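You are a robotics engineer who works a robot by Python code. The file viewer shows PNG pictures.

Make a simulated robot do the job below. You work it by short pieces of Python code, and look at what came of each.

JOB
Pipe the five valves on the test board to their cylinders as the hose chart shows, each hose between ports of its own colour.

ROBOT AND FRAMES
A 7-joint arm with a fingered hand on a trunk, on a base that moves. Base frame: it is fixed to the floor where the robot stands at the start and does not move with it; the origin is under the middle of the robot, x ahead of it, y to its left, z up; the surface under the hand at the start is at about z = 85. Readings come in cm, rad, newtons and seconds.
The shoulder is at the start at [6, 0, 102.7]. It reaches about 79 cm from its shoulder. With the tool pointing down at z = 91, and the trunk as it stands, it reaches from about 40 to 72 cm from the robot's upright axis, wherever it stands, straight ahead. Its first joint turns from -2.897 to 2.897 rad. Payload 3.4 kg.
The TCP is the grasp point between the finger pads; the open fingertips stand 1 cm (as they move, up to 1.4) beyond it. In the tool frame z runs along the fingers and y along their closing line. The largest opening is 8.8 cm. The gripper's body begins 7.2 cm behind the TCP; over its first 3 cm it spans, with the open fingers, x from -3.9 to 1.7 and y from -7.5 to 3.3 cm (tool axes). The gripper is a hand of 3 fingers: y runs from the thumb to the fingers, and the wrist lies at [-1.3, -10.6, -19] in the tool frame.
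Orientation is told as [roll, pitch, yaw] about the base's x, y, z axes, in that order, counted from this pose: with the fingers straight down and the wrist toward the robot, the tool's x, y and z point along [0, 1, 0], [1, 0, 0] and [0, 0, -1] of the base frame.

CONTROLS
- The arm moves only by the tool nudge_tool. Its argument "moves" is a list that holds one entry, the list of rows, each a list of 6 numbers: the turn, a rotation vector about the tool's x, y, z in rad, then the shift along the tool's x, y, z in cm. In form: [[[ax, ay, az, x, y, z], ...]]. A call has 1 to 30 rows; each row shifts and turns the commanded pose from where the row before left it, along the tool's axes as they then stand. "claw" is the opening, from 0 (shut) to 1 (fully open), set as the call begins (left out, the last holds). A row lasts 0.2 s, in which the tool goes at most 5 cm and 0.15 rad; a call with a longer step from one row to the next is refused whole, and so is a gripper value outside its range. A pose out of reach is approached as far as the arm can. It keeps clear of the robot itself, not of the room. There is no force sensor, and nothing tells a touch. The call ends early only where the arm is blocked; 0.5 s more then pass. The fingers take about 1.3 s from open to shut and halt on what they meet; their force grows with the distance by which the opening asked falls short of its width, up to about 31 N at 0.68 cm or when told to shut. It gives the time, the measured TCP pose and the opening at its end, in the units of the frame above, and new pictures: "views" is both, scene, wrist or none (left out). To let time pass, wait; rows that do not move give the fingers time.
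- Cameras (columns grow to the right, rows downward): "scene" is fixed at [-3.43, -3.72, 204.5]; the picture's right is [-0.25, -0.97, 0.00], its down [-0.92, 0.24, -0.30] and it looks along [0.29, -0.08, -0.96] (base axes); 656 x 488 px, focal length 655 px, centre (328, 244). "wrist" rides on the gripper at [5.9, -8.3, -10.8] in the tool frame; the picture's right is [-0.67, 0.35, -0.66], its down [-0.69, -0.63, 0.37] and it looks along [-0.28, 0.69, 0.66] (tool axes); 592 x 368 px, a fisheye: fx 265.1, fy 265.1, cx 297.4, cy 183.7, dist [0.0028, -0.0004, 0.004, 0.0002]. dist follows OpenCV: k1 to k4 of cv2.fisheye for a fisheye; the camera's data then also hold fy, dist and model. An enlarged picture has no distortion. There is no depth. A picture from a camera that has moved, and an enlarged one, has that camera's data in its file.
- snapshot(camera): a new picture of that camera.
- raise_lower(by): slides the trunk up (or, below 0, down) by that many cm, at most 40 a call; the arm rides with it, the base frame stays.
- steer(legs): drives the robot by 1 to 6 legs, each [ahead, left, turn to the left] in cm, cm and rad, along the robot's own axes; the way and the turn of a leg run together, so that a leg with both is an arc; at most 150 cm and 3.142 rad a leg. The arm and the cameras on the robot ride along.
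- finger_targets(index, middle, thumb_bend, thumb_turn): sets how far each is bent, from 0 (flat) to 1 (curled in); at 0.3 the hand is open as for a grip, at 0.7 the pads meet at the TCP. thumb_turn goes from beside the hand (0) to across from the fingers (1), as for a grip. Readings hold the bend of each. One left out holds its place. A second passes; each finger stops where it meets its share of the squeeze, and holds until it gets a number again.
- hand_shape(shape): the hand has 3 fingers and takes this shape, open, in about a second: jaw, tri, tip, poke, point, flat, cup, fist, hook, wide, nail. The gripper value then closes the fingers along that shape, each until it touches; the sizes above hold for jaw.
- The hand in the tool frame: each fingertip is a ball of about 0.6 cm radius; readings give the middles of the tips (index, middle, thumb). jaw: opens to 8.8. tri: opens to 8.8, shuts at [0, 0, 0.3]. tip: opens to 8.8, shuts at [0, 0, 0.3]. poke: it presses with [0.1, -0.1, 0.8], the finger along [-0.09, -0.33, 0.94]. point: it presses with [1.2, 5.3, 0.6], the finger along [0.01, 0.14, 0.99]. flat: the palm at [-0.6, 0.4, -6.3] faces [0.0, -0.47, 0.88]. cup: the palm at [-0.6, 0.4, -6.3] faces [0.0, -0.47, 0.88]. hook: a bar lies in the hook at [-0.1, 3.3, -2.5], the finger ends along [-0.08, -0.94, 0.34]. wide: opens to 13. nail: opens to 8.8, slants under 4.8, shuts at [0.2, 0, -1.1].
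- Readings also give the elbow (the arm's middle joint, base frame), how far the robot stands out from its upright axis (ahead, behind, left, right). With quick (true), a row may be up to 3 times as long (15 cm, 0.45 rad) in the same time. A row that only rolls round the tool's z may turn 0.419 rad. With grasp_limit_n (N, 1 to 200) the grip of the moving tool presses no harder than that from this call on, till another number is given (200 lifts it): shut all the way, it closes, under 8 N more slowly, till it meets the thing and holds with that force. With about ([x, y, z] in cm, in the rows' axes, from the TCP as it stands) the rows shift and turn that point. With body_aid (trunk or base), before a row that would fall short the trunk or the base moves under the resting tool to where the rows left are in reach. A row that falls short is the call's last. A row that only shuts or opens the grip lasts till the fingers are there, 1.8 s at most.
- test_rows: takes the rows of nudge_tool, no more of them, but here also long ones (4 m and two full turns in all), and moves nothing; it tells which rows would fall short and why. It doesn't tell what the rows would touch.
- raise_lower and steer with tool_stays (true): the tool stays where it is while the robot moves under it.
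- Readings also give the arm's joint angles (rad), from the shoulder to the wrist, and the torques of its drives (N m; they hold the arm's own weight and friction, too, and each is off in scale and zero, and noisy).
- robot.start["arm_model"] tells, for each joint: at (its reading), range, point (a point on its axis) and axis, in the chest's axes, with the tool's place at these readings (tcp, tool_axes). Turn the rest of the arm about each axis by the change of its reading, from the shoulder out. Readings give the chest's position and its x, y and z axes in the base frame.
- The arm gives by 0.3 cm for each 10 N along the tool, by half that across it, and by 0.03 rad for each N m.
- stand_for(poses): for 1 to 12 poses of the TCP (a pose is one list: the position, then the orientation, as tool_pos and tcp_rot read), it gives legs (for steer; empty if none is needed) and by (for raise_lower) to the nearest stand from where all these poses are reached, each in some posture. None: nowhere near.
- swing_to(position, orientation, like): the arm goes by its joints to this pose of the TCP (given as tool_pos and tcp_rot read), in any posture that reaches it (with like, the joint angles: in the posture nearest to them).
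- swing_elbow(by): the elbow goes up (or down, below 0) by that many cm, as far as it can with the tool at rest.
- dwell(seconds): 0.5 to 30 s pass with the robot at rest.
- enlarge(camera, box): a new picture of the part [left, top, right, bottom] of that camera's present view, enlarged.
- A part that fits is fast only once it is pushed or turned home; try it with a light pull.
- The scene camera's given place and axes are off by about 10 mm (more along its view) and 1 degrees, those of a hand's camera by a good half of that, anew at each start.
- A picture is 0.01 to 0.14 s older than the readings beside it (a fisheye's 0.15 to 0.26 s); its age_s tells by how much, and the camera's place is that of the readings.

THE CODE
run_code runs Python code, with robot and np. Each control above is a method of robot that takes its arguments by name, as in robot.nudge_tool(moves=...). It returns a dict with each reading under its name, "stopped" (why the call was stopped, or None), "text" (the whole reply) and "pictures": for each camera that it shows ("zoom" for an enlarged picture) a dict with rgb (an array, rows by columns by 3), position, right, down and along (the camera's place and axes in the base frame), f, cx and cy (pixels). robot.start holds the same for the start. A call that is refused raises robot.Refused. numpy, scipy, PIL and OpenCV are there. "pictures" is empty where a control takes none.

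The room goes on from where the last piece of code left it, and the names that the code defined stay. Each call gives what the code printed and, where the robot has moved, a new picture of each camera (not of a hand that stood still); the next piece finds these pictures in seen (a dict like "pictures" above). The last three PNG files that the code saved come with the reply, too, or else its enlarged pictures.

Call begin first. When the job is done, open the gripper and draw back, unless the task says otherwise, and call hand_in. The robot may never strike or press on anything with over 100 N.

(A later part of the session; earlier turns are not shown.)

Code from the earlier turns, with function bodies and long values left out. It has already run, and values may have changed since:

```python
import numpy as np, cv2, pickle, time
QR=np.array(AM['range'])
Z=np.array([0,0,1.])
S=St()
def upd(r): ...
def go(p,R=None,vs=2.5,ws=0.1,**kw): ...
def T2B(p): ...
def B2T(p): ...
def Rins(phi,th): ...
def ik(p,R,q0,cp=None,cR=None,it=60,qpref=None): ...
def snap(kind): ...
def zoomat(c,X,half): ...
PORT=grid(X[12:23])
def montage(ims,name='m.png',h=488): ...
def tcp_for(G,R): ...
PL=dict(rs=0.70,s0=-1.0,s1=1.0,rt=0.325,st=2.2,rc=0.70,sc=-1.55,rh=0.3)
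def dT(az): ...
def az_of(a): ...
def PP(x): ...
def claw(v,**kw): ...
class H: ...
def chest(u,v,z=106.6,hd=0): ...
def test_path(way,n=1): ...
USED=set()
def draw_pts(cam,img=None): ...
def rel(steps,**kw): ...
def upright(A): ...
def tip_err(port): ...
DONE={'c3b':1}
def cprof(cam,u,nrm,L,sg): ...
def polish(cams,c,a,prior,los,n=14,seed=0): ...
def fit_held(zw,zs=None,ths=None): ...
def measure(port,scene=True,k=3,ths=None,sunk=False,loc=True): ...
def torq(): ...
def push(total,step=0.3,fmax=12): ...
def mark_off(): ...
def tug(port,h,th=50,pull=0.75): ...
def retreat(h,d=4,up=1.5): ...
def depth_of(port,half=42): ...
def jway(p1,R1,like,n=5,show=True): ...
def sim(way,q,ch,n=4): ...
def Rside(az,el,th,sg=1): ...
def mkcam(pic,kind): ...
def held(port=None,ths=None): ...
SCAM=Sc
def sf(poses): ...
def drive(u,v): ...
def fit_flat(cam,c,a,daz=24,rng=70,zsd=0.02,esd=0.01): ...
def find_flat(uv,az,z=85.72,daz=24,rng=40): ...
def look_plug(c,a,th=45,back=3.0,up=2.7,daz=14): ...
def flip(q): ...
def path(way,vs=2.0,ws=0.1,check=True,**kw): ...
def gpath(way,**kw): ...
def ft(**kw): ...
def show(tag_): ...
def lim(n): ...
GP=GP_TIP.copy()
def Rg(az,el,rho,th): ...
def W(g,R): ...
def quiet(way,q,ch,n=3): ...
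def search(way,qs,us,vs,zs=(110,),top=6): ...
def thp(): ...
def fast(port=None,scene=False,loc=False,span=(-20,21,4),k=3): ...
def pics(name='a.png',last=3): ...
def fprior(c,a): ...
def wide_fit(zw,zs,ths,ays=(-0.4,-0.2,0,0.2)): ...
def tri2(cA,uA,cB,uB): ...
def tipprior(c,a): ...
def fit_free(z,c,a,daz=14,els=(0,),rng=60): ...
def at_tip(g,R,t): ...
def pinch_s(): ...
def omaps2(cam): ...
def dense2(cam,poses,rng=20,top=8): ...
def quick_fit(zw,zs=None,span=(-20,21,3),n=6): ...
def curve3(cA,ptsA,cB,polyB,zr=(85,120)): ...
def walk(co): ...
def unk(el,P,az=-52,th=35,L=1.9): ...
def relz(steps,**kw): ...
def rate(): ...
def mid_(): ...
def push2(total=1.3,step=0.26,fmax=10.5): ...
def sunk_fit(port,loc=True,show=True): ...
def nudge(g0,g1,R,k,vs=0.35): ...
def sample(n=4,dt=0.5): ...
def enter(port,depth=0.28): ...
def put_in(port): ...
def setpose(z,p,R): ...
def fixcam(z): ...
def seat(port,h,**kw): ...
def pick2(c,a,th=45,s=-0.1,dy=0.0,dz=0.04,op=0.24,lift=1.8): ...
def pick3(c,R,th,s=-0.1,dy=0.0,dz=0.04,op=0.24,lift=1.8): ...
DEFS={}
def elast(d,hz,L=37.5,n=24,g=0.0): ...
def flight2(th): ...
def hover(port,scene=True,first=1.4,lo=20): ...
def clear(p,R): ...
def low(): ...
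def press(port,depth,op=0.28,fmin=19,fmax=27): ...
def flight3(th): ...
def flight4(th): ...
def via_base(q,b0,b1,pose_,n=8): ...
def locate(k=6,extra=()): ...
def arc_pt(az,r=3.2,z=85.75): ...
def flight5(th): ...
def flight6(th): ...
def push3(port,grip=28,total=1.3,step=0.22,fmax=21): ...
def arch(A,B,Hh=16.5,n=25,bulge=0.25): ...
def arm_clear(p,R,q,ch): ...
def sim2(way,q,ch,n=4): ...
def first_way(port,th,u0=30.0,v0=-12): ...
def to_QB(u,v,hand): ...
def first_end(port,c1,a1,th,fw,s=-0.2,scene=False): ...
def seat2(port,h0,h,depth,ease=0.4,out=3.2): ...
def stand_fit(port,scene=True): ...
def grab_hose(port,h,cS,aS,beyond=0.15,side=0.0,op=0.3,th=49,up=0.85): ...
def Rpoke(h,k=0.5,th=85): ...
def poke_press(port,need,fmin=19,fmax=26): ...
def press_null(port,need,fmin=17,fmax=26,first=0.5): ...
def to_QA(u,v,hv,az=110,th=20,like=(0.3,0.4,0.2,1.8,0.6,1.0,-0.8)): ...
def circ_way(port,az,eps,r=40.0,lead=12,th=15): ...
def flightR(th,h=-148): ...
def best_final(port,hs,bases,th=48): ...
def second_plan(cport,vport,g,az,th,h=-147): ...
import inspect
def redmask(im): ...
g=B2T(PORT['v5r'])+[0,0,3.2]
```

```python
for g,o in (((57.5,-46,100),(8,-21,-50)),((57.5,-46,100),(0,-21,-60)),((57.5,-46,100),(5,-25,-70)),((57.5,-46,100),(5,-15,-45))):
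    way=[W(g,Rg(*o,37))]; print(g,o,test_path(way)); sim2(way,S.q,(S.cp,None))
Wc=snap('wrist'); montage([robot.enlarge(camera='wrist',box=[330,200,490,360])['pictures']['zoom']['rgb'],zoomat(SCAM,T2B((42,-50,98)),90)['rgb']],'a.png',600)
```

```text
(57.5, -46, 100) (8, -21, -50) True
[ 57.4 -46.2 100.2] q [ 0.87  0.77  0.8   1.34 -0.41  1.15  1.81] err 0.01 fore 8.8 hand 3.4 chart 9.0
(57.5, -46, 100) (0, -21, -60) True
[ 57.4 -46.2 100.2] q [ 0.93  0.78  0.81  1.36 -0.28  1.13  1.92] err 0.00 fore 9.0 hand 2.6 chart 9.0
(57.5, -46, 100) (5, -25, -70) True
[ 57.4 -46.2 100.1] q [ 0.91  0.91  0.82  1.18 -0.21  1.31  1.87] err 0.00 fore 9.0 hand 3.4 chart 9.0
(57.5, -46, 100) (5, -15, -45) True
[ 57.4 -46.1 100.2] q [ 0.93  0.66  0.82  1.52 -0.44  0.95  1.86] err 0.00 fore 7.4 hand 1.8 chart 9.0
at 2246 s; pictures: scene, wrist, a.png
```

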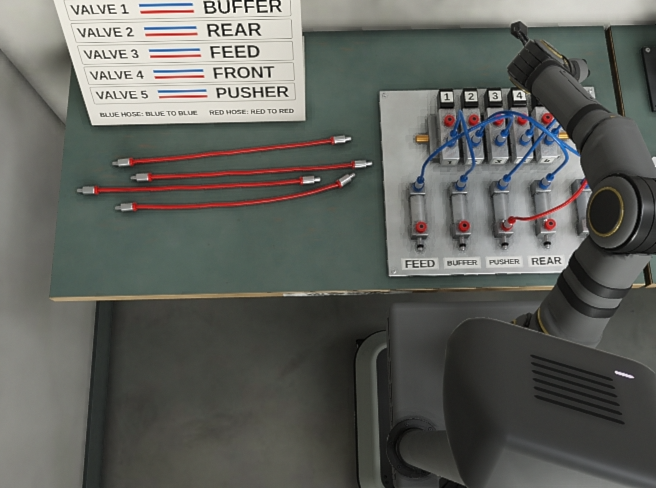

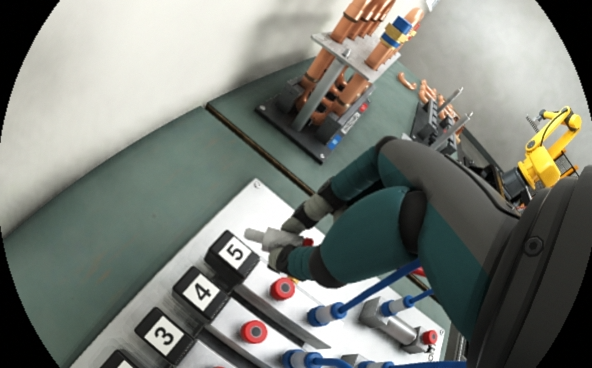

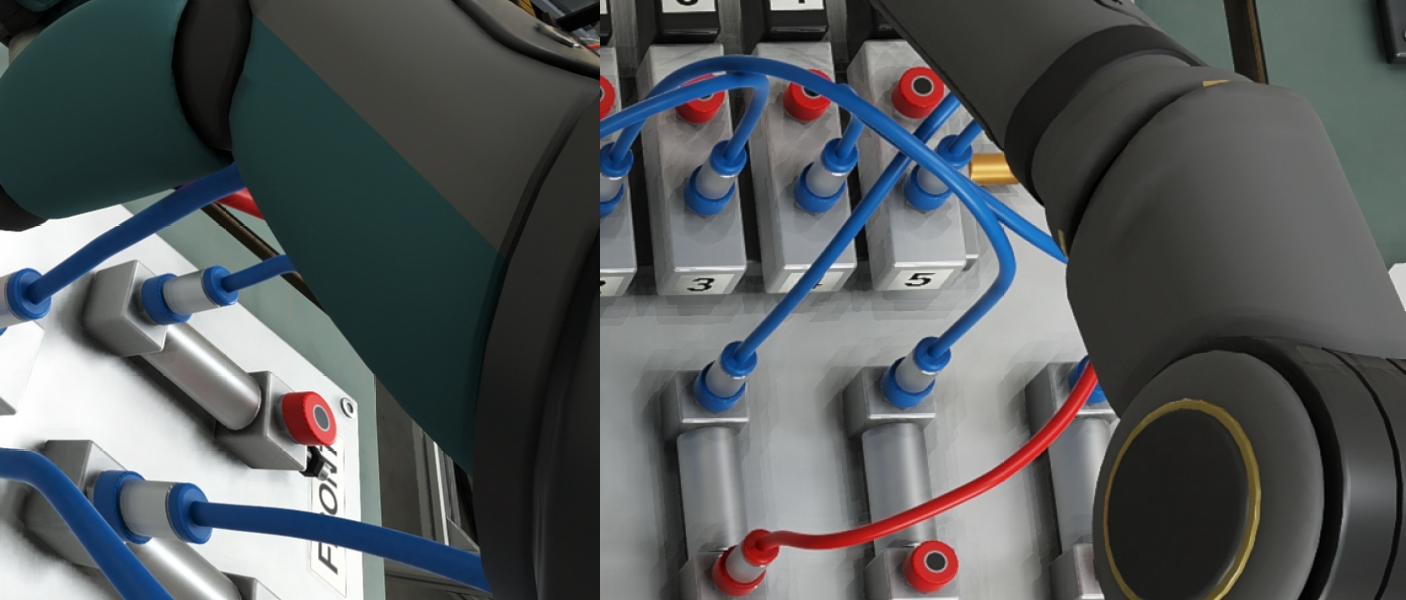

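```python
path([W((57.5,-46,100),Rg(5,-20,-55,37))],vs=1.8,ws=0.12)
fast(span=(-9,25,3)); pinch_s(); print(S.q)
montage([snap('wrist')['rgb'],zoomat(SCAM,T2B((46,-46,101)),130)['rgb'],draw_pts(H.zw)],'a.png',420)
```

```text
t2248 score 0.69/0.00 th 38.6 ay -0.08 c [ 0.103 -0.195  0.309] dtip 0.00 axis [ 0.945  0.15  -0.292]
pinch at s 0.02, plug outward by -0.16, gap 2.08
[ 0.944  0.805  0.881  1.349 -0.4    1.141  1.871]
at 2249 s; pictures: scene, wrist, a.png
```

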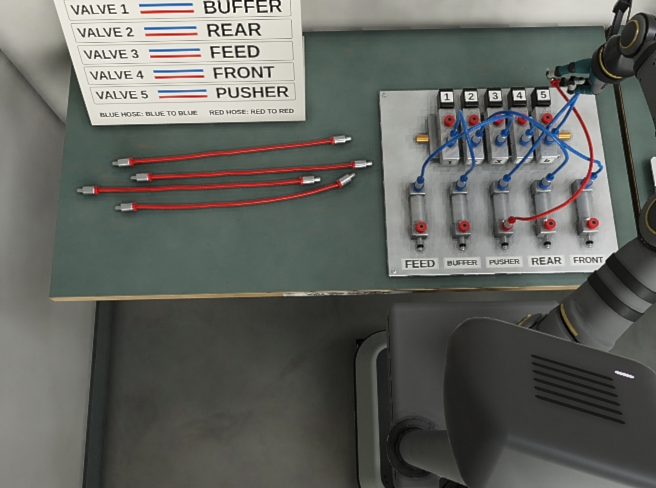

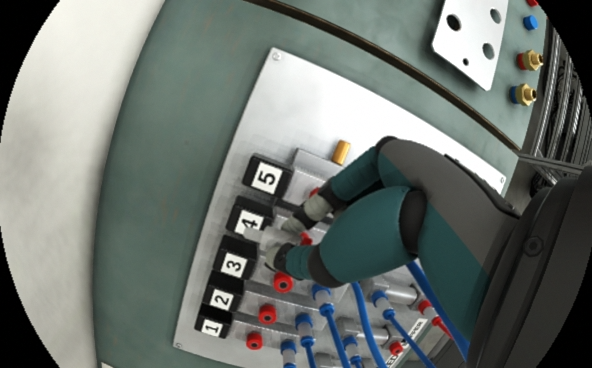

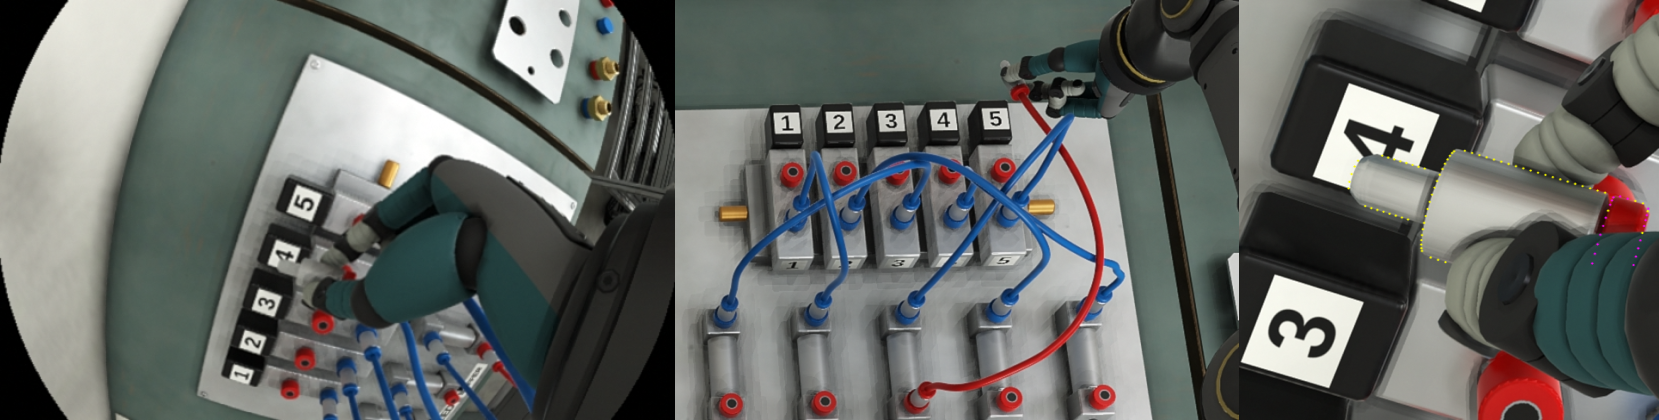

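```python
way=[W((57.5,-47.5,100),Rg(-22,-6,-52,38))]
sim2(way,S.q,(S.cp,None))
if test_path(way):
    path(way,vs=1.8,ws=0.12)
    fast(span=(-9,25,3)); pinch_s(); print(S.q)
    upd(robot.dwell(seconds=1.0)); fast(span=(-9,25,3)); pinch_s()
    montage([snap('wrist')['rgb'],zoomat(SCAM,T2B((46,-46,101)),130)['rgb'],draw_pts(H.zw)],'a.png',420)
```

```text
[ 57.3 -47.6 100.1] q [ 0.92  0.45  0.69  1.81 -0.32  0.57  2.32] err 0.00 fore 4.7 hand -0.9 chart 9.0
t2250 score 0.73/0.00 th 45.7 ay -0.08 c [ 0.063 -0.212  0.289] dtip -0.00 axis [ 0.967 -0.22  -0.126]
pinch at s 0.08, plug outward by -0.14, gap 2.08
[ 0.995  0.496  0.789  1.798 -0.424  0.592  2.393]
t2251 score 0.70/0.00 th 45.9 ay -0.08 c [ 0.066 -0.216  0.282] dtip -0.00 axis [ 0.968 -0.215 -0.128]
pinch at s 0.09, plug outward by -0.15, gap 2.08
at 2251 s; pictures: scene, wrist, a.png
```

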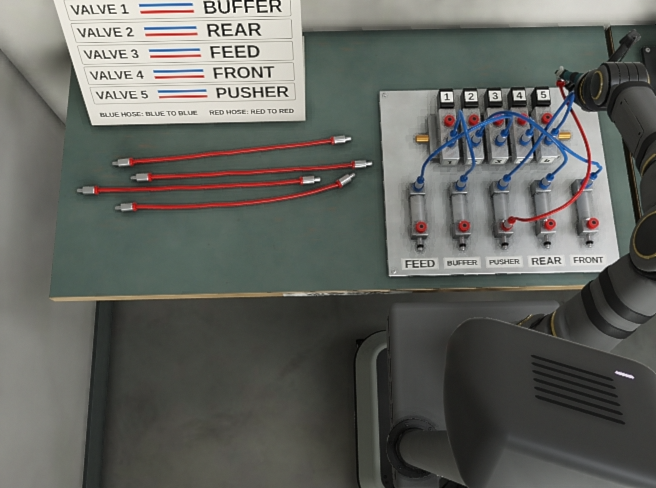

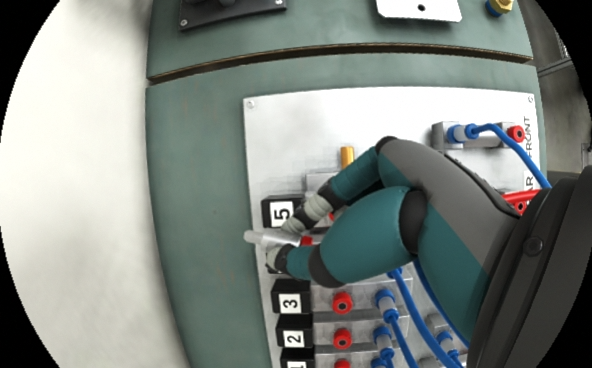

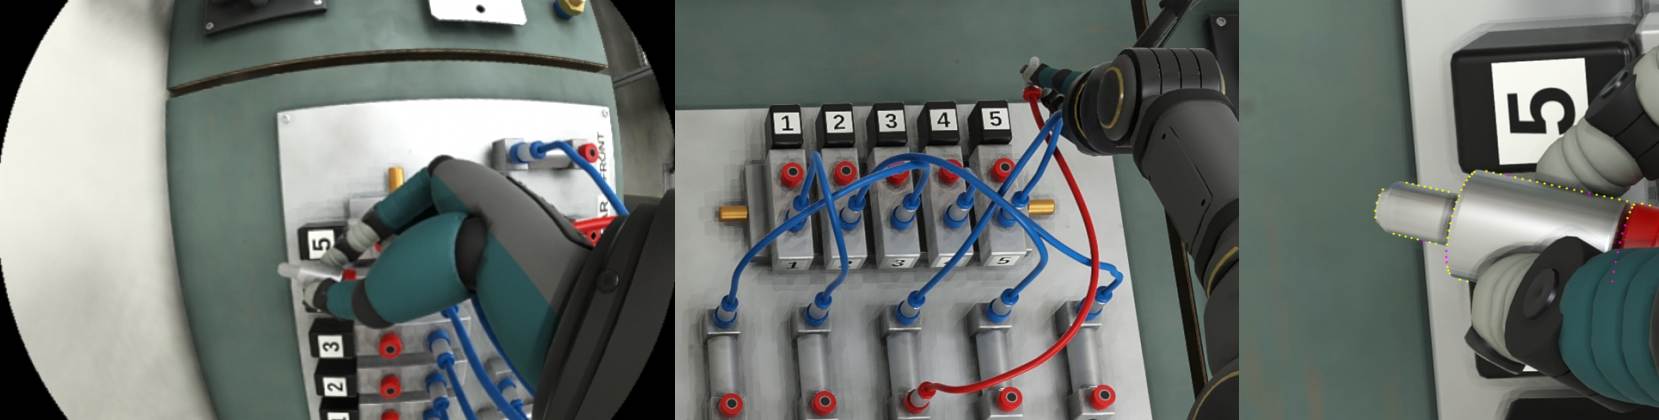

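```python
way=[W((58,-49,100),Rg(-42,-12,-58,38))]
sim2(way,S.q,(S.cp,None))
if test_path(way):
    path(way,vs=1.8,ws=0.12)
    fast(span=(-9,25,3)); pinch_s(); print(S.q)
    upd(robot.dwell(seconds=1.0)); fast(span=(-9,25,3)); pinch_s()
    montage([snap('wrist')['rgb'],zoomat(SCAM,T2B((50,-48,101)),90)['rgb'],draw_pts(H.zw)],'a.png',420)
```

```text
[ 57.8 -49.  100.1] q [ 0.73  0.44  0.48  1.74 -0.2   0.63  2.64] err 0.00 fore 4.9 hand -0.4 chart 9.0
t2253 score 0.74/0.00 th 49.6 ay -0.10 c [ 0.056 -0.228  0.258] dtip 0.00 axis [ 0.852 -0.473 -0.222]
pinch at s 0.08, plug outward by -0.15, gap 2.09
[ 0.869  0.476  0.658  1.756 -0.351  0.635  2.749]
t2254 score 0.76/0.00 th 53.1 ay -0.10 c [ 0.039 -0.227  0.267] dtip -0.00 axis [ 0.872 -0.421 -0.249]
pinch at s 0.09, plug outward by -0.13, gap 2.09
at 2254 s; pictures: scene, wrist, a.png
```

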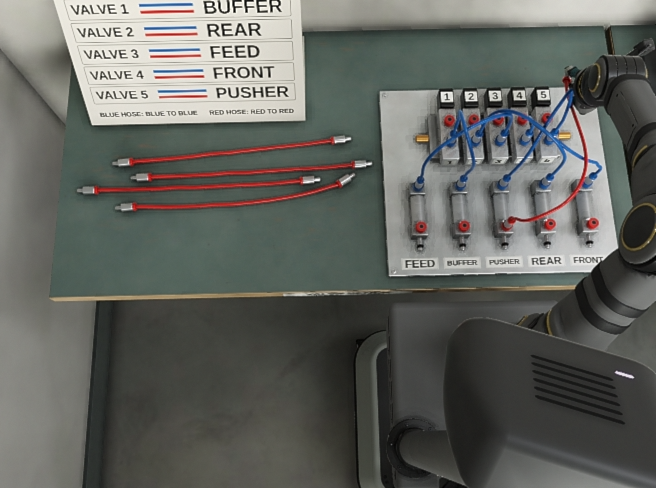

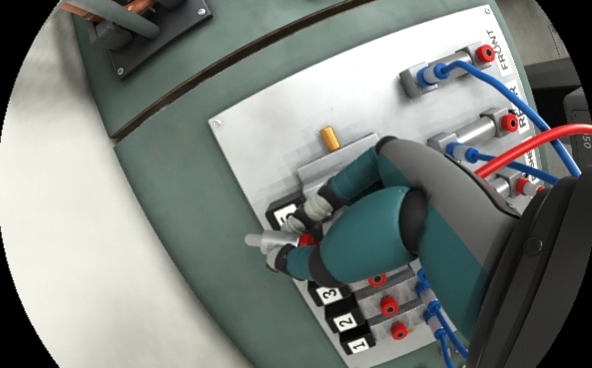

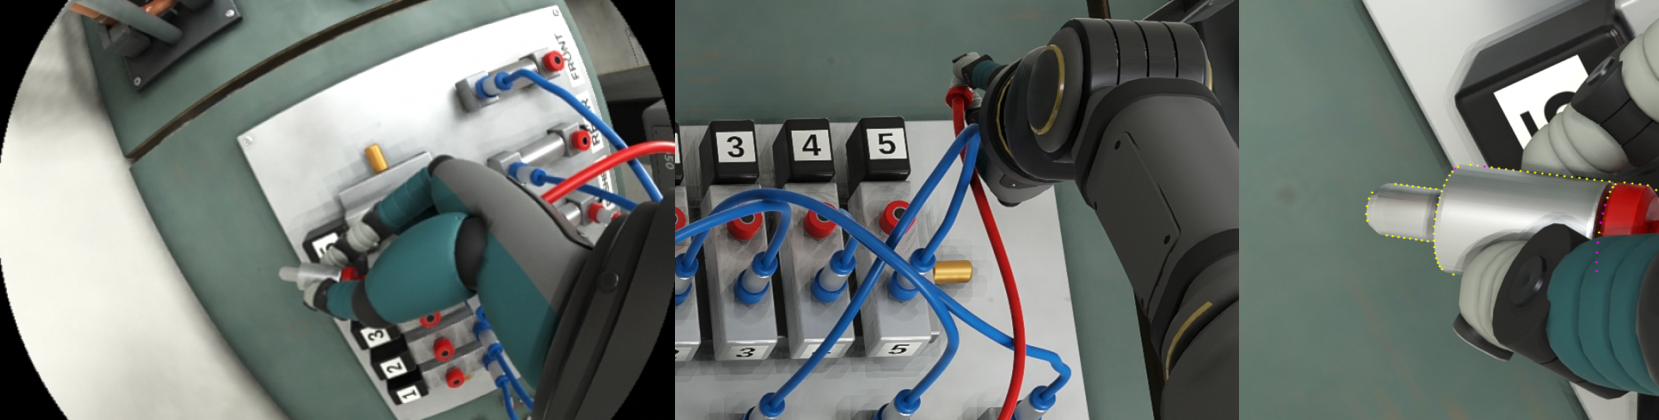

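```python
way=[W((57.3,-47,99.8),Rg(8,-26,-25,55)),W((55.8,-47,97.8),Rg(28,-50,2,55))]
sim2(way+[W((54.3,-47.1,95.2),Rins(-147,52))],S.q,(S.cp,None))
if test_path(way+[W((54.3,-47.1,95.2),Rins(-147,52))]):
    upd(robot.dwell(seconds=0.6))
    path(way,vs=1.8,ws=0.145,check=False)
    fast('v5r',loc=True,span=(-15,16,3),k=4); pinch_s(); print(S.q)
    montage([snap('wrist')['rgb'],zoomat(SCAM,T2B((50,-48,101)),90)['rgb'],draw_pts(H.zw)],'a.png',420)
```

```text
[ 57.1 -47.1 100. ] q [ 0.71  0.44  0.6   1.76 -0.77  0.71  2.18] err 0.00 fore 4.2 hand -0.9 chart 9.0
[ 55.7 -47.   98.1] q [ 0.56  0.46  0.53  1.82 -1.16  0.76  1.77] err 0.00 fore 1.2 hand -1.0 chart 9.0
[ 54.4 -47.   95.4] q [ 0.22  0.89  0.41  1.29 -1.19  1.47  1.28] err 0.00 fore 1.2 hand 0.7 chart 9.0
  pnp n 3 worst 0.29 true-read [0.05 0.34 0.15]
t2258 score 0.83/0.00 th 44.9 ay -0.07 c [ 0.045 -0.207  0.316] dtip -0.00 axis [ 0.637  0.421 -0.646] tip-port [2.977 1.534 4.251]
   hole shift None gap 2.09
pinch at s 0.04, plug outward by -0.11, gap 2.09
[ 0.634  0.497  0.63   1.801 -1.204  0.817  1.785]
at 2258 s; pictures: scene, wrist, a.png
```

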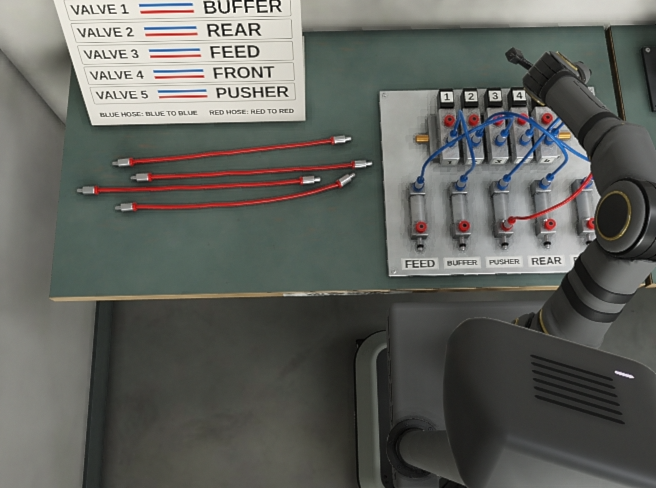

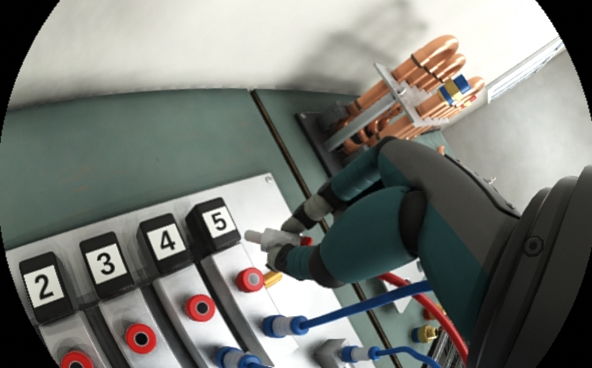

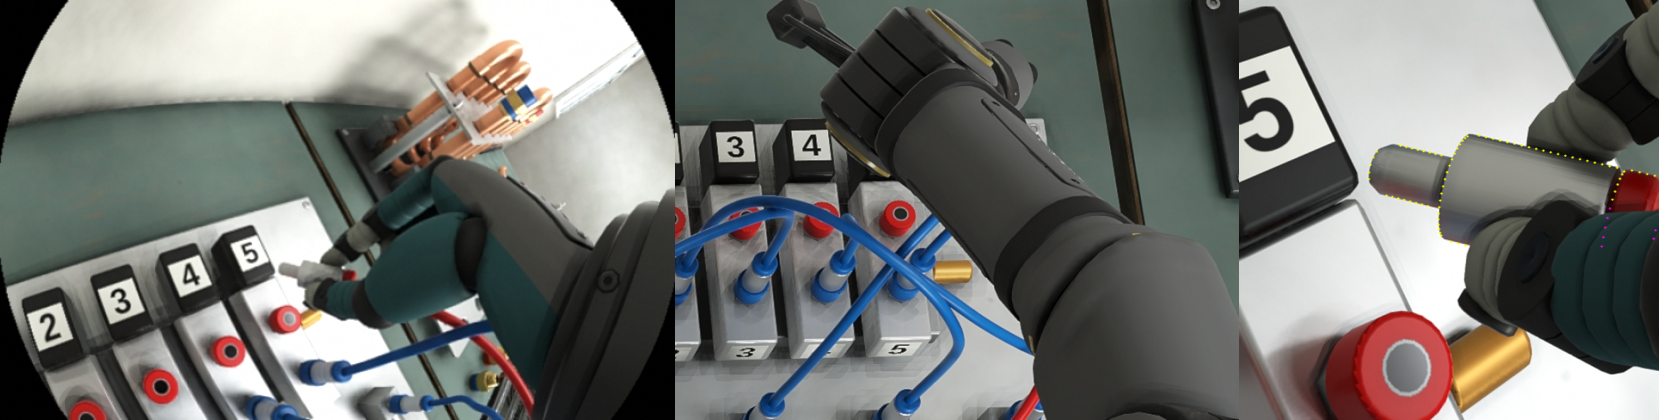

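```python
t0=S.r['time_s']; th0=thp()
upd(robot.dwell(seconds=0.5)); fast('v5r',loc=False,span=(-9,10,3)); pinch_s(); print(S.r['time_s']-t0,thp()-th0)
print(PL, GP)
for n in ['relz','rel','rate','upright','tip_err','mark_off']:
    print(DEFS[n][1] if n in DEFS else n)
```

```text
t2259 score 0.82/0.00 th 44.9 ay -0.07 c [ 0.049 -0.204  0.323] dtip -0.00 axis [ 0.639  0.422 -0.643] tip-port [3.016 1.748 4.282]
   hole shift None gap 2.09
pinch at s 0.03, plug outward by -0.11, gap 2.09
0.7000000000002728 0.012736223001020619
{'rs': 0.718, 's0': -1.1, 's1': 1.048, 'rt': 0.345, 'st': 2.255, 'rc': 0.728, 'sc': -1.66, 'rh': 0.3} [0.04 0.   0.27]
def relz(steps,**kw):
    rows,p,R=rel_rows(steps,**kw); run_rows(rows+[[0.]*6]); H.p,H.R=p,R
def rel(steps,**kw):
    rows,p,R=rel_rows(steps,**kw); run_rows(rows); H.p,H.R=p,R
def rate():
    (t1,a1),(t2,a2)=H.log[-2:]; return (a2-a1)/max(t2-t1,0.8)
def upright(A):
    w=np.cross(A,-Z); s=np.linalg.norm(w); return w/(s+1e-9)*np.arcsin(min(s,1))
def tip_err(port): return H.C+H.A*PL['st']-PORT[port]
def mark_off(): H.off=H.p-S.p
at 2259 s; pictures: scene, wrist, 3680_zoom.png
```

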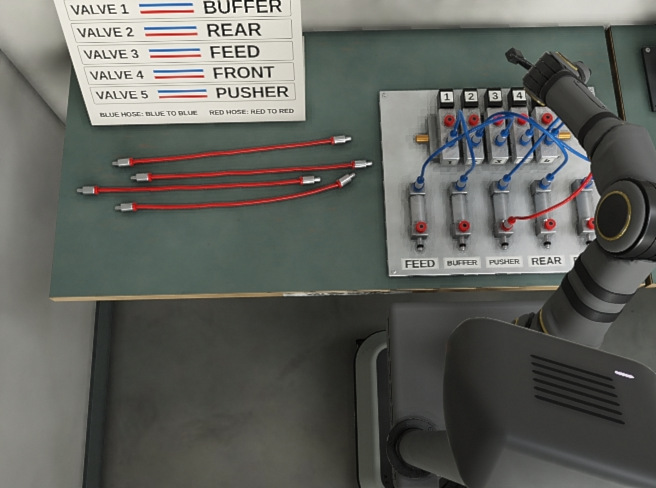

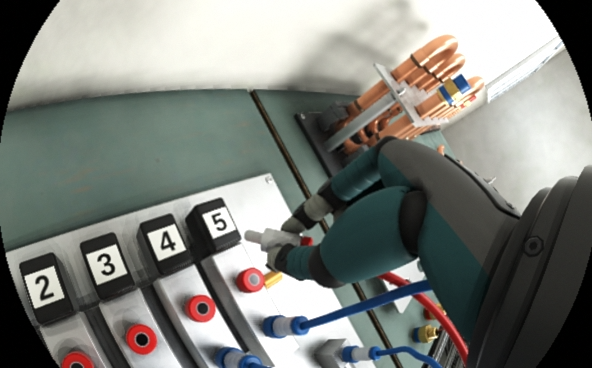

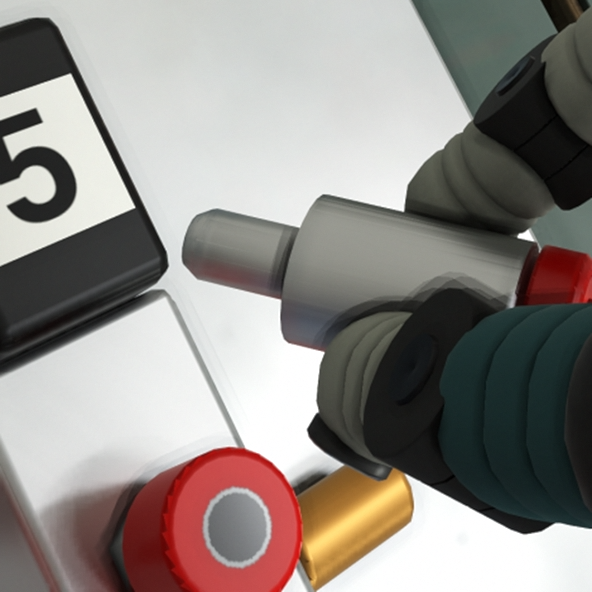

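```python
relz([(Z*1.1-tip_err('v5r'),upright(H.A)*0.55,0.9)],ws=0.12)
fast('v5r',loc=True,span=(-15,10,3),k=4); pinch_s(); print(S.q, 'h',az_of(S.R[:,2]))
pics(last=1)
```

```text
pnp n 2 worst 0.02 true-read [0.14 0.2  0.2 ]
t2261 score 0.84/0.00 th 44.4 ay -0.07 c [ 0.031 -0.092  0.4  ] dtip 0.00 axis [ 0.325  0.211 -0.922] tip-port [ 0.039 -0.345  1.114]
   hole shift [-0.402 -1.066] gap 2.17
pinch at s 0.04, plug outward by 0.02, gap 2.17
[ 0.41   0.724  0.531  1.567 -1.25   1.262  1.546] h -142.33456170595255
at 2261 s; pictures: scene, wrist, a.png
```

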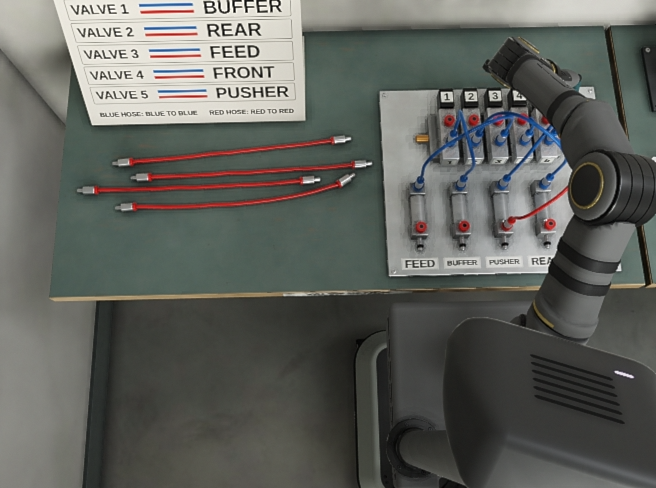

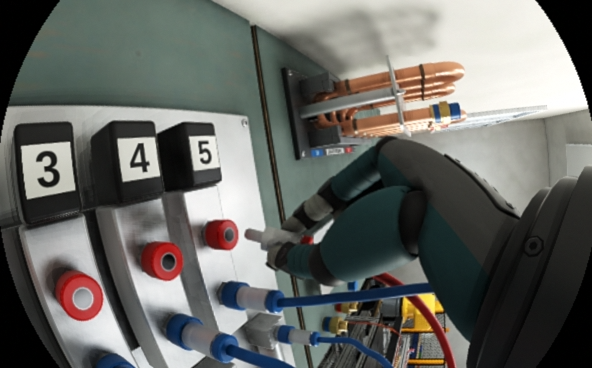

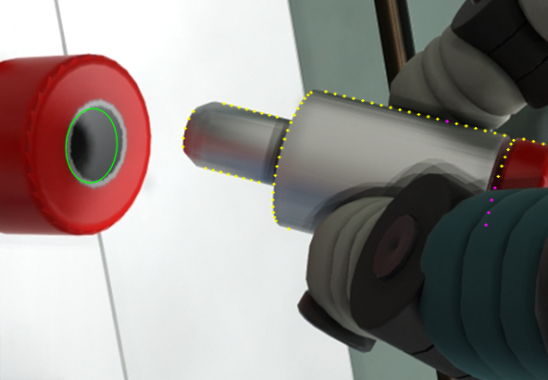

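```python
relz([(Z*0.55-tip_err('v5r'),upright(H.A),0.8)],ws=0.12)
fast('v5r',loc=True,span=(-12,10,3),k=4); pinch_s(); print(S.q, 'h',az_of(S.R[:,2]),list(H.g))
pics(last=1)
```

```text
pnp n 2 worst 0.01 true-read [0.08 0.03 0.07]
t2262 score 0.78/0.00 th 41.8 ay -0.06 c [ 0.074 -0.11   0.355] dtip 0.00 axis [ 0.039  0.022 -0.999] tip-port [-0.009 -0.003  0.435]
   hole shift [0.104 0.105] gap 2.17
pinch at s 0.03, plug outward by -0.04, gap 2.17
[ 0.192  1.025  0.454  1.164 -1.321  1.639  1.26 ] h -144.74456603414362 ['v4r', 'v5r']
at 2262 s; pictures: scene, wrist, a.png
```

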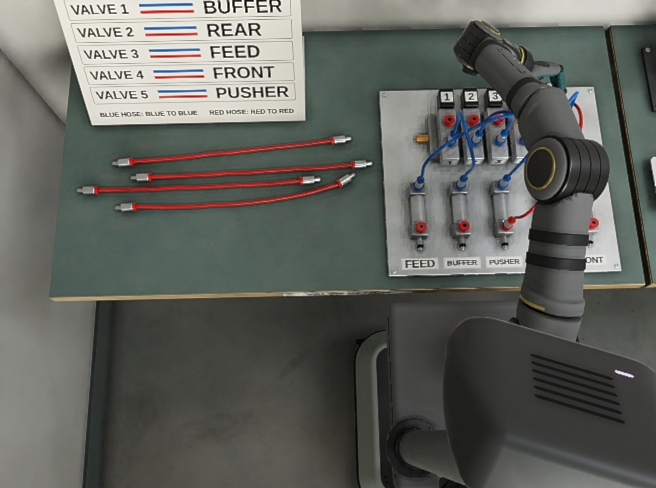

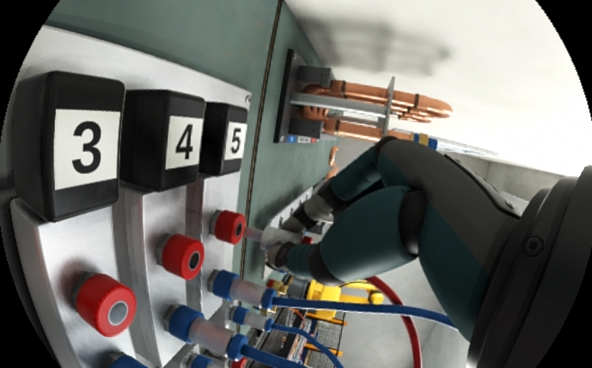

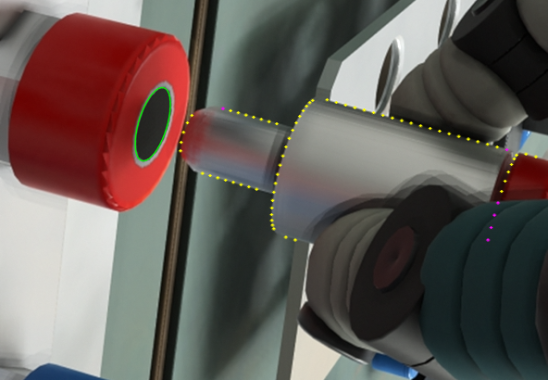

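```python
BUSY={'v5r'}
d=put_in('v5r'); print('depth',d)
pics(last=1)
```

```text
creep -1.7 deg/s allowed for
entered, force [ 0.7 -0.9 -2.2]
push 0.23/4/0.05 0.28/6/0.11 0.42/9/0.12 0.70/11/0.12
  pnp n 2 worst 0.01 true-read [-0.04  0.01  0.11]
sunk: score 0.70 depth 0.56 tilt [ 0.03  0.12 -0.99] tip [ 0.03  0.05 -0.56] pinch-port [-0.13 -0.16  1.6 ]
pinch at s 0.09, plug outward by -0.05, gap 2.08
depth 0.5570045420983263
at 2268 s; pictures: scene, wrist, a.png
```

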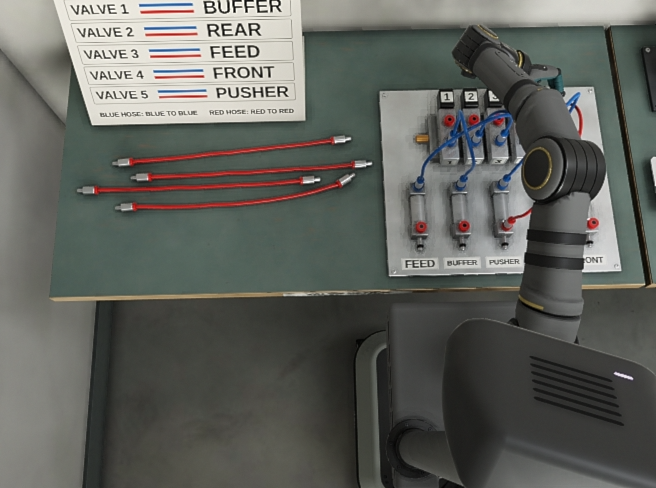

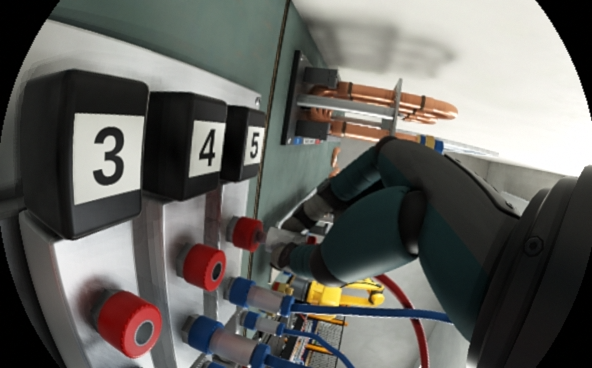

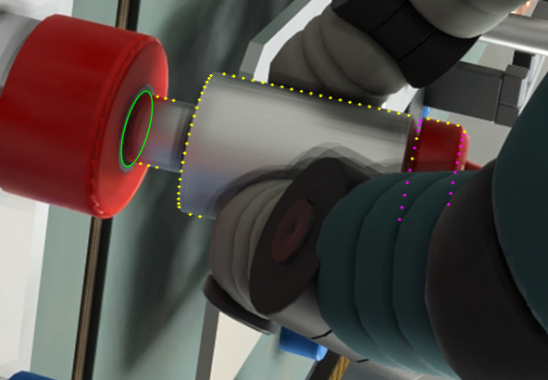

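```python
def let_go(port,h0,h,depth,ease=0.45,out=2.6,th=49):
    rel([(Z*ease,np.zeros(3),0.25)]); claw(0.3,grasp_limit_n=200)
    go(S.p-dT(h0)*out+Z*0.3,S.R,vs=0.7)
    top=PL['st']-PL['sc']-depth; R=Rins(h,th); path([(tcp_for(PORT[port]+Z*(top+0.85)-dT(h)*out,R),R)],vs=1.2,ws=0.12)
h=-143
let_go('v5r',-145,h,0.56)
cS,aS,v=stand_fit('v5r',scene=False); print(list(H.g),H.good[0])
montage([snap('wrist')['rgb'],draw_pts(H.shots[-1][0]),zoomat(SCAM,PORT['v5r']+Z*3,70)['rgb']],'a.png',420)
```

```text
pnp n 3 worst 0.14 true-read [-0.08  0.02 -0.21]
standing: score 0.74/0.00 depth 0.57 axis [ 0.03  0.08 -1.  ] collar top [-0.1  -0.26  3.33]
['v2r', 'v3r', 'v4r'] [-0.073  0.037 -0.21 ]
at 2272 s; pictures: scene, wrist, a.png
```

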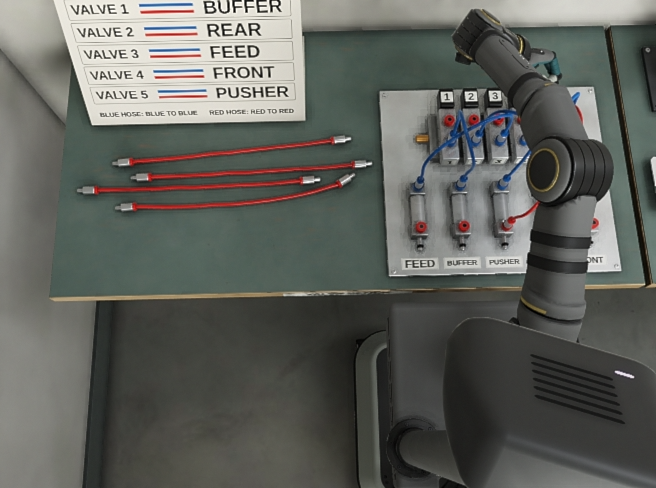

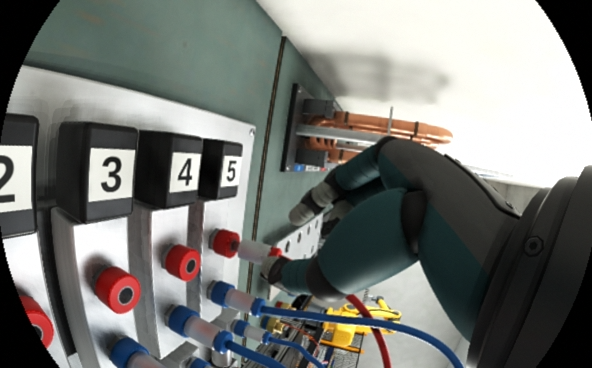

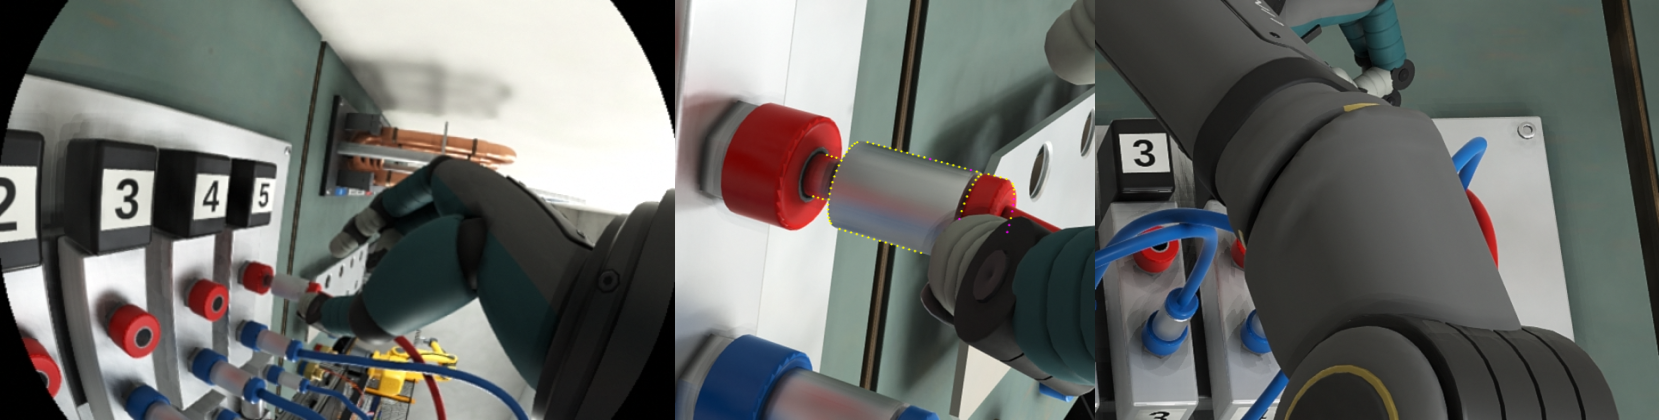

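```python
ok=grab_hose('v5r',h,cS,aS,beyond=0.3); print(ok)
```

```text
pnp fallback: few ports ['v4r']
closed: gap 1.40 mid [ 0.035 -0.2    0.34 ] rel port [-0.49 -0.32  4.14]
True
at 2275 s; pictures: scene, wrist, a.png
```

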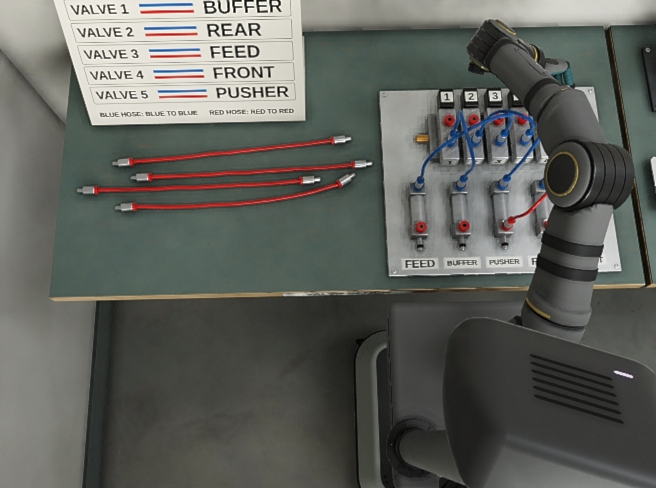

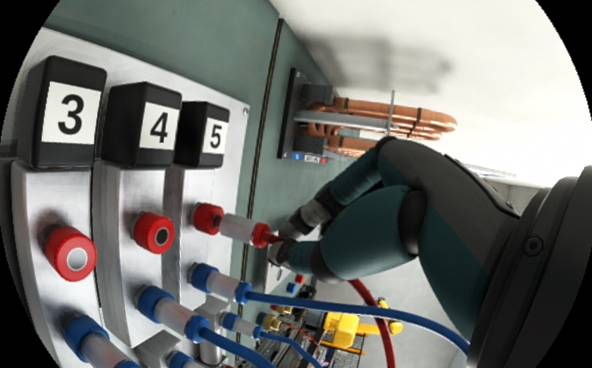

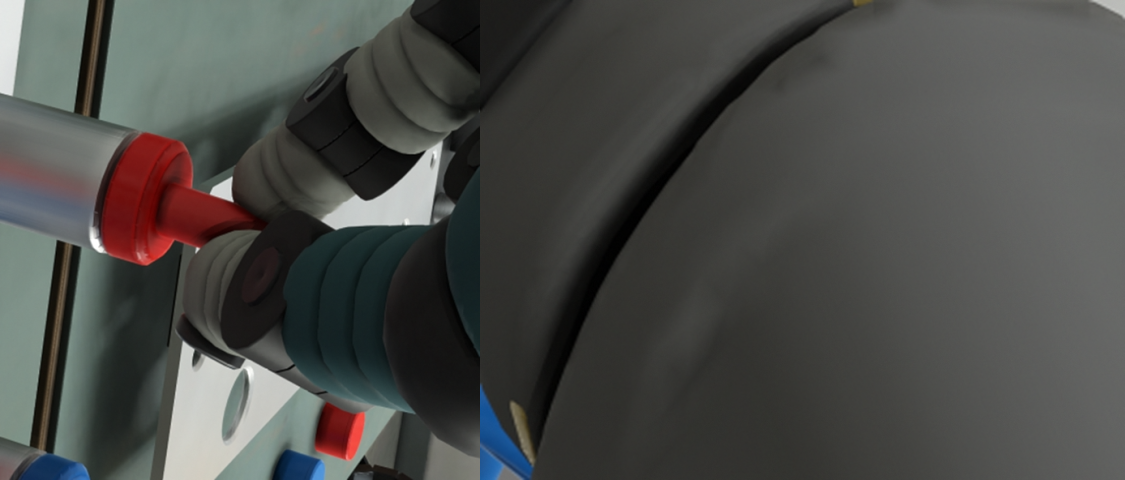

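```python
rel([(T2B([0.25,0.18,0]),np.zeros(3),0.3)])
press_null('v5r',0.85)
claw(0.3,grasp_limit_n=200); USED.add('v5r'); BUSY=set()
go(S.p-dT(h)*1.5+Z*0.0,S.R,vs=0.7)
locate(k=4); d,v=depth_of('v5r'); print('depth',d,v)
montage([H.im,H.seat],'a.png',480)
```

```text
press: gap 1.28 0.20/4(-1,1) 0.48/7(-2,0) 0.56/9(-2,0) 0.84/7(-2,1) 0.98/10(-2,1) 0.97/11(-2,2) 1.14/13(-3,2) 1.24/15(-1,2) 1.39/14(0,5) 1.64/14(-1,4)
  pnp n 2 worst 0.00 true-read [-0.05 -0.01  0.13]
depth 1.1929679185972475 0.33973455511676065
at 2289 s; pictures: scene, wrist, a.png
```

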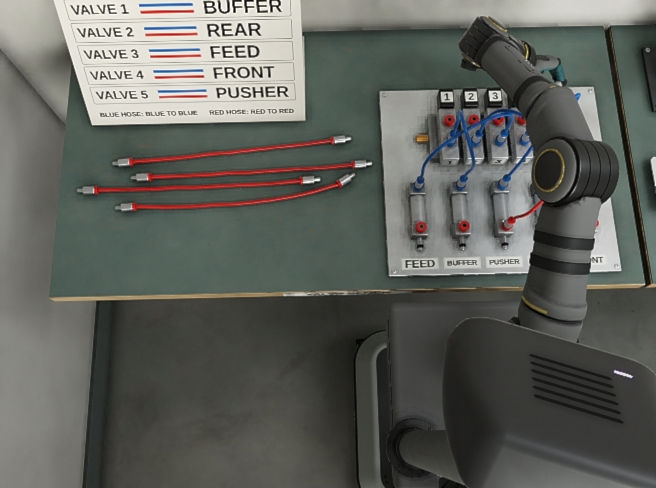

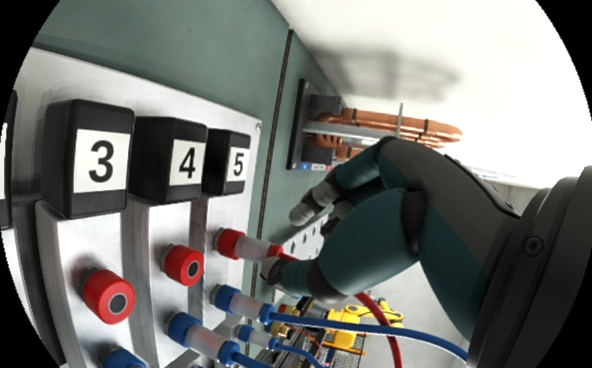

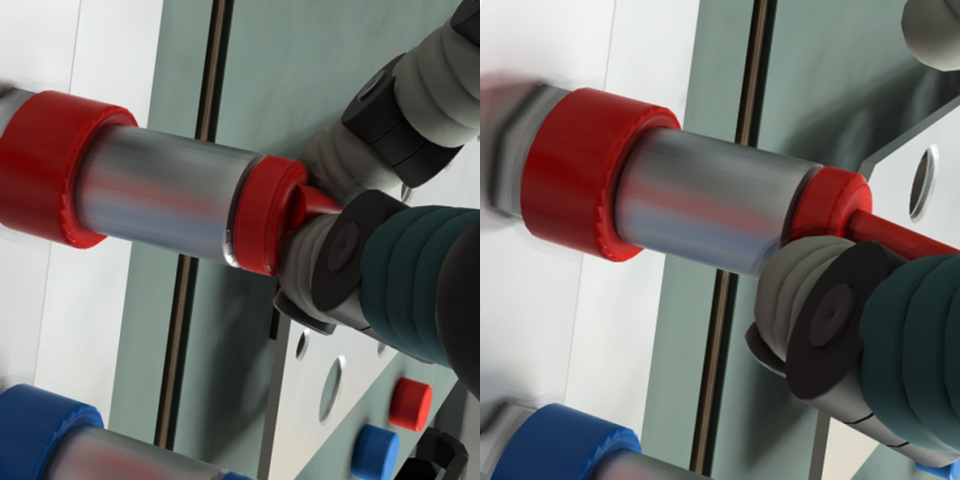

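```python
DONE['v5r']=d
retreat(h,d=3,up=2)
way=[W((60,-44,108),Rg(30,-60,0,49)),W((58,-42,120),Rg(30,-35,0,49))]
sim2(way,S.q,(S.cp,None)); path(way,vs=2.5,ws=0.12)
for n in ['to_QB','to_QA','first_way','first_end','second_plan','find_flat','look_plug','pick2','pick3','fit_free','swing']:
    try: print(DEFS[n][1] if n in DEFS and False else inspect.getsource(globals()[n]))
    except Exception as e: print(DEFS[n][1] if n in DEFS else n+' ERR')
```

```text
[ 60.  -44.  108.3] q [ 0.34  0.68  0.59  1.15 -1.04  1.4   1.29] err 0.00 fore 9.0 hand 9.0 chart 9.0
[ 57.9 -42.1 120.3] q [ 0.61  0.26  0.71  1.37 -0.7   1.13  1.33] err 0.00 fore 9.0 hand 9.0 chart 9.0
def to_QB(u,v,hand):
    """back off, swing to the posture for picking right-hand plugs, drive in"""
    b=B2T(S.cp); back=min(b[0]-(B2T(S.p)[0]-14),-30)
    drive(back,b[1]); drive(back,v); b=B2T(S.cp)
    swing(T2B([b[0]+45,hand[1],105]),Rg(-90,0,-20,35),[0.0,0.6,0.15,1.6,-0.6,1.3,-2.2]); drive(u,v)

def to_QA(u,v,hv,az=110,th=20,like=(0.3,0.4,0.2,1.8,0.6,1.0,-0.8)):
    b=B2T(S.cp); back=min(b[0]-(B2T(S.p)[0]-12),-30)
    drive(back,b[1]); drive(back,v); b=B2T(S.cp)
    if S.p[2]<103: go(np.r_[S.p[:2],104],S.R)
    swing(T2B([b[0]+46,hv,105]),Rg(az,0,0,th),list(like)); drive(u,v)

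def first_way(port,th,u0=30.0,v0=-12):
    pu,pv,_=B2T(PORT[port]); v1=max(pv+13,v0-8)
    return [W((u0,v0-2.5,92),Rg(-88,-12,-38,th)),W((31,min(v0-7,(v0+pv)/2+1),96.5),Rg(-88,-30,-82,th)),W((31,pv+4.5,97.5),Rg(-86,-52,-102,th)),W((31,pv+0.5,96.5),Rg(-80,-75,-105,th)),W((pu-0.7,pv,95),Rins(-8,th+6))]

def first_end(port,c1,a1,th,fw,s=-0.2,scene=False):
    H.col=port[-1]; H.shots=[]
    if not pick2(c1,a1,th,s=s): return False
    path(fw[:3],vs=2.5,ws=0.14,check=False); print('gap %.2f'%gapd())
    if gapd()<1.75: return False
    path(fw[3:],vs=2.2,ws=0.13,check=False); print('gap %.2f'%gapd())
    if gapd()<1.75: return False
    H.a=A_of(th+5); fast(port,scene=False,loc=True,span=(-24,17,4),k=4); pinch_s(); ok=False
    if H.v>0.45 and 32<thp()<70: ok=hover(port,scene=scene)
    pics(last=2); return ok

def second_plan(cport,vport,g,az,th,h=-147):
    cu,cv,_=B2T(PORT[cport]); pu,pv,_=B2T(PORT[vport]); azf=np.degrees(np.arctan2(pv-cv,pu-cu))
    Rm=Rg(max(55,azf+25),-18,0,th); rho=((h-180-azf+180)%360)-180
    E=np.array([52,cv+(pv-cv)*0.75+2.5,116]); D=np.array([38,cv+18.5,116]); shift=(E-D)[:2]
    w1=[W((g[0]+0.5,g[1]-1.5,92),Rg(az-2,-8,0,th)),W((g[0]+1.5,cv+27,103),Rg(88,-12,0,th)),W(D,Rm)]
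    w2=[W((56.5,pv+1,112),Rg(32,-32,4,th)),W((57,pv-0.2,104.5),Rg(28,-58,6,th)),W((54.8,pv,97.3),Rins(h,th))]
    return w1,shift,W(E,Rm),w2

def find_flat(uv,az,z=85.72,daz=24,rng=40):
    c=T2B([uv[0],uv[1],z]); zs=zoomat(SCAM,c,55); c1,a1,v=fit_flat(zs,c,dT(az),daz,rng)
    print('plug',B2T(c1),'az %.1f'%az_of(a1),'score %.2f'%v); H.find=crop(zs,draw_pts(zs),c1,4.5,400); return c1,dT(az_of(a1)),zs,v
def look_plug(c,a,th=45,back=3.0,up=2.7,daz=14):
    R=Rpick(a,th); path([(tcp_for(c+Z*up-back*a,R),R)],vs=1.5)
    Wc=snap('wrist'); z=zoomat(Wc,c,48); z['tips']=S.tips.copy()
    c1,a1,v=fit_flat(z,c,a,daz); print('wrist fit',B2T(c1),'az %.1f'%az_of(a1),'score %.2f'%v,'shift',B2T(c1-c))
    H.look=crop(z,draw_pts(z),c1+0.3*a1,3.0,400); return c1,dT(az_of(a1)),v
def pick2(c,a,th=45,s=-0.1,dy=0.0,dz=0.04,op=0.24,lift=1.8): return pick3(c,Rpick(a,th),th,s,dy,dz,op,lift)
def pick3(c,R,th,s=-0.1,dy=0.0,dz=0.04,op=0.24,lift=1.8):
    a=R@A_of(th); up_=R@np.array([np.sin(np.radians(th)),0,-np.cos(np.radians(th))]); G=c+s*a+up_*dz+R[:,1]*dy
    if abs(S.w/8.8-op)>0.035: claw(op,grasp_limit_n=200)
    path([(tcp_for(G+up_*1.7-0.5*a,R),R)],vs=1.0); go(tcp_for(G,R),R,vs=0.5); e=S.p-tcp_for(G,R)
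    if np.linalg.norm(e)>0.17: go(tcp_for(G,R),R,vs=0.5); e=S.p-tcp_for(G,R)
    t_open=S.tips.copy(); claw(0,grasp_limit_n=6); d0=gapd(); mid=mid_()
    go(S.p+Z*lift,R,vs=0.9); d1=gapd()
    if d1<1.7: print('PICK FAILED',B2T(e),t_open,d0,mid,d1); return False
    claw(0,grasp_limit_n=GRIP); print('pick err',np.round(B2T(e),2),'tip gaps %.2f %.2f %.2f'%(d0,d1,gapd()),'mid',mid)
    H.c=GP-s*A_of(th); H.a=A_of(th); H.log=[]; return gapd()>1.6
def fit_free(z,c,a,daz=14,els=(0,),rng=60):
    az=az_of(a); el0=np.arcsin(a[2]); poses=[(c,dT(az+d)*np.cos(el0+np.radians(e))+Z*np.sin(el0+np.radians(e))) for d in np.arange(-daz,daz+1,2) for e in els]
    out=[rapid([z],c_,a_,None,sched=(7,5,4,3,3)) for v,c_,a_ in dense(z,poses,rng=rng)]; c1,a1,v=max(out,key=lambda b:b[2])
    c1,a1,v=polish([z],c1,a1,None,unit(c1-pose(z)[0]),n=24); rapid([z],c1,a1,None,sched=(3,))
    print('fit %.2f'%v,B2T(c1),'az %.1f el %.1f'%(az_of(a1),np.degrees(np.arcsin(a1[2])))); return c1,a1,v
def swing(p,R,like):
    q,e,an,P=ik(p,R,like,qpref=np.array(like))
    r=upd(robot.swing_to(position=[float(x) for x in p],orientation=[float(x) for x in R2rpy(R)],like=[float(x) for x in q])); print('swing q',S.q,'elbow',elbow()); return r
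at 2293 s; pictures: scene, wrist
```

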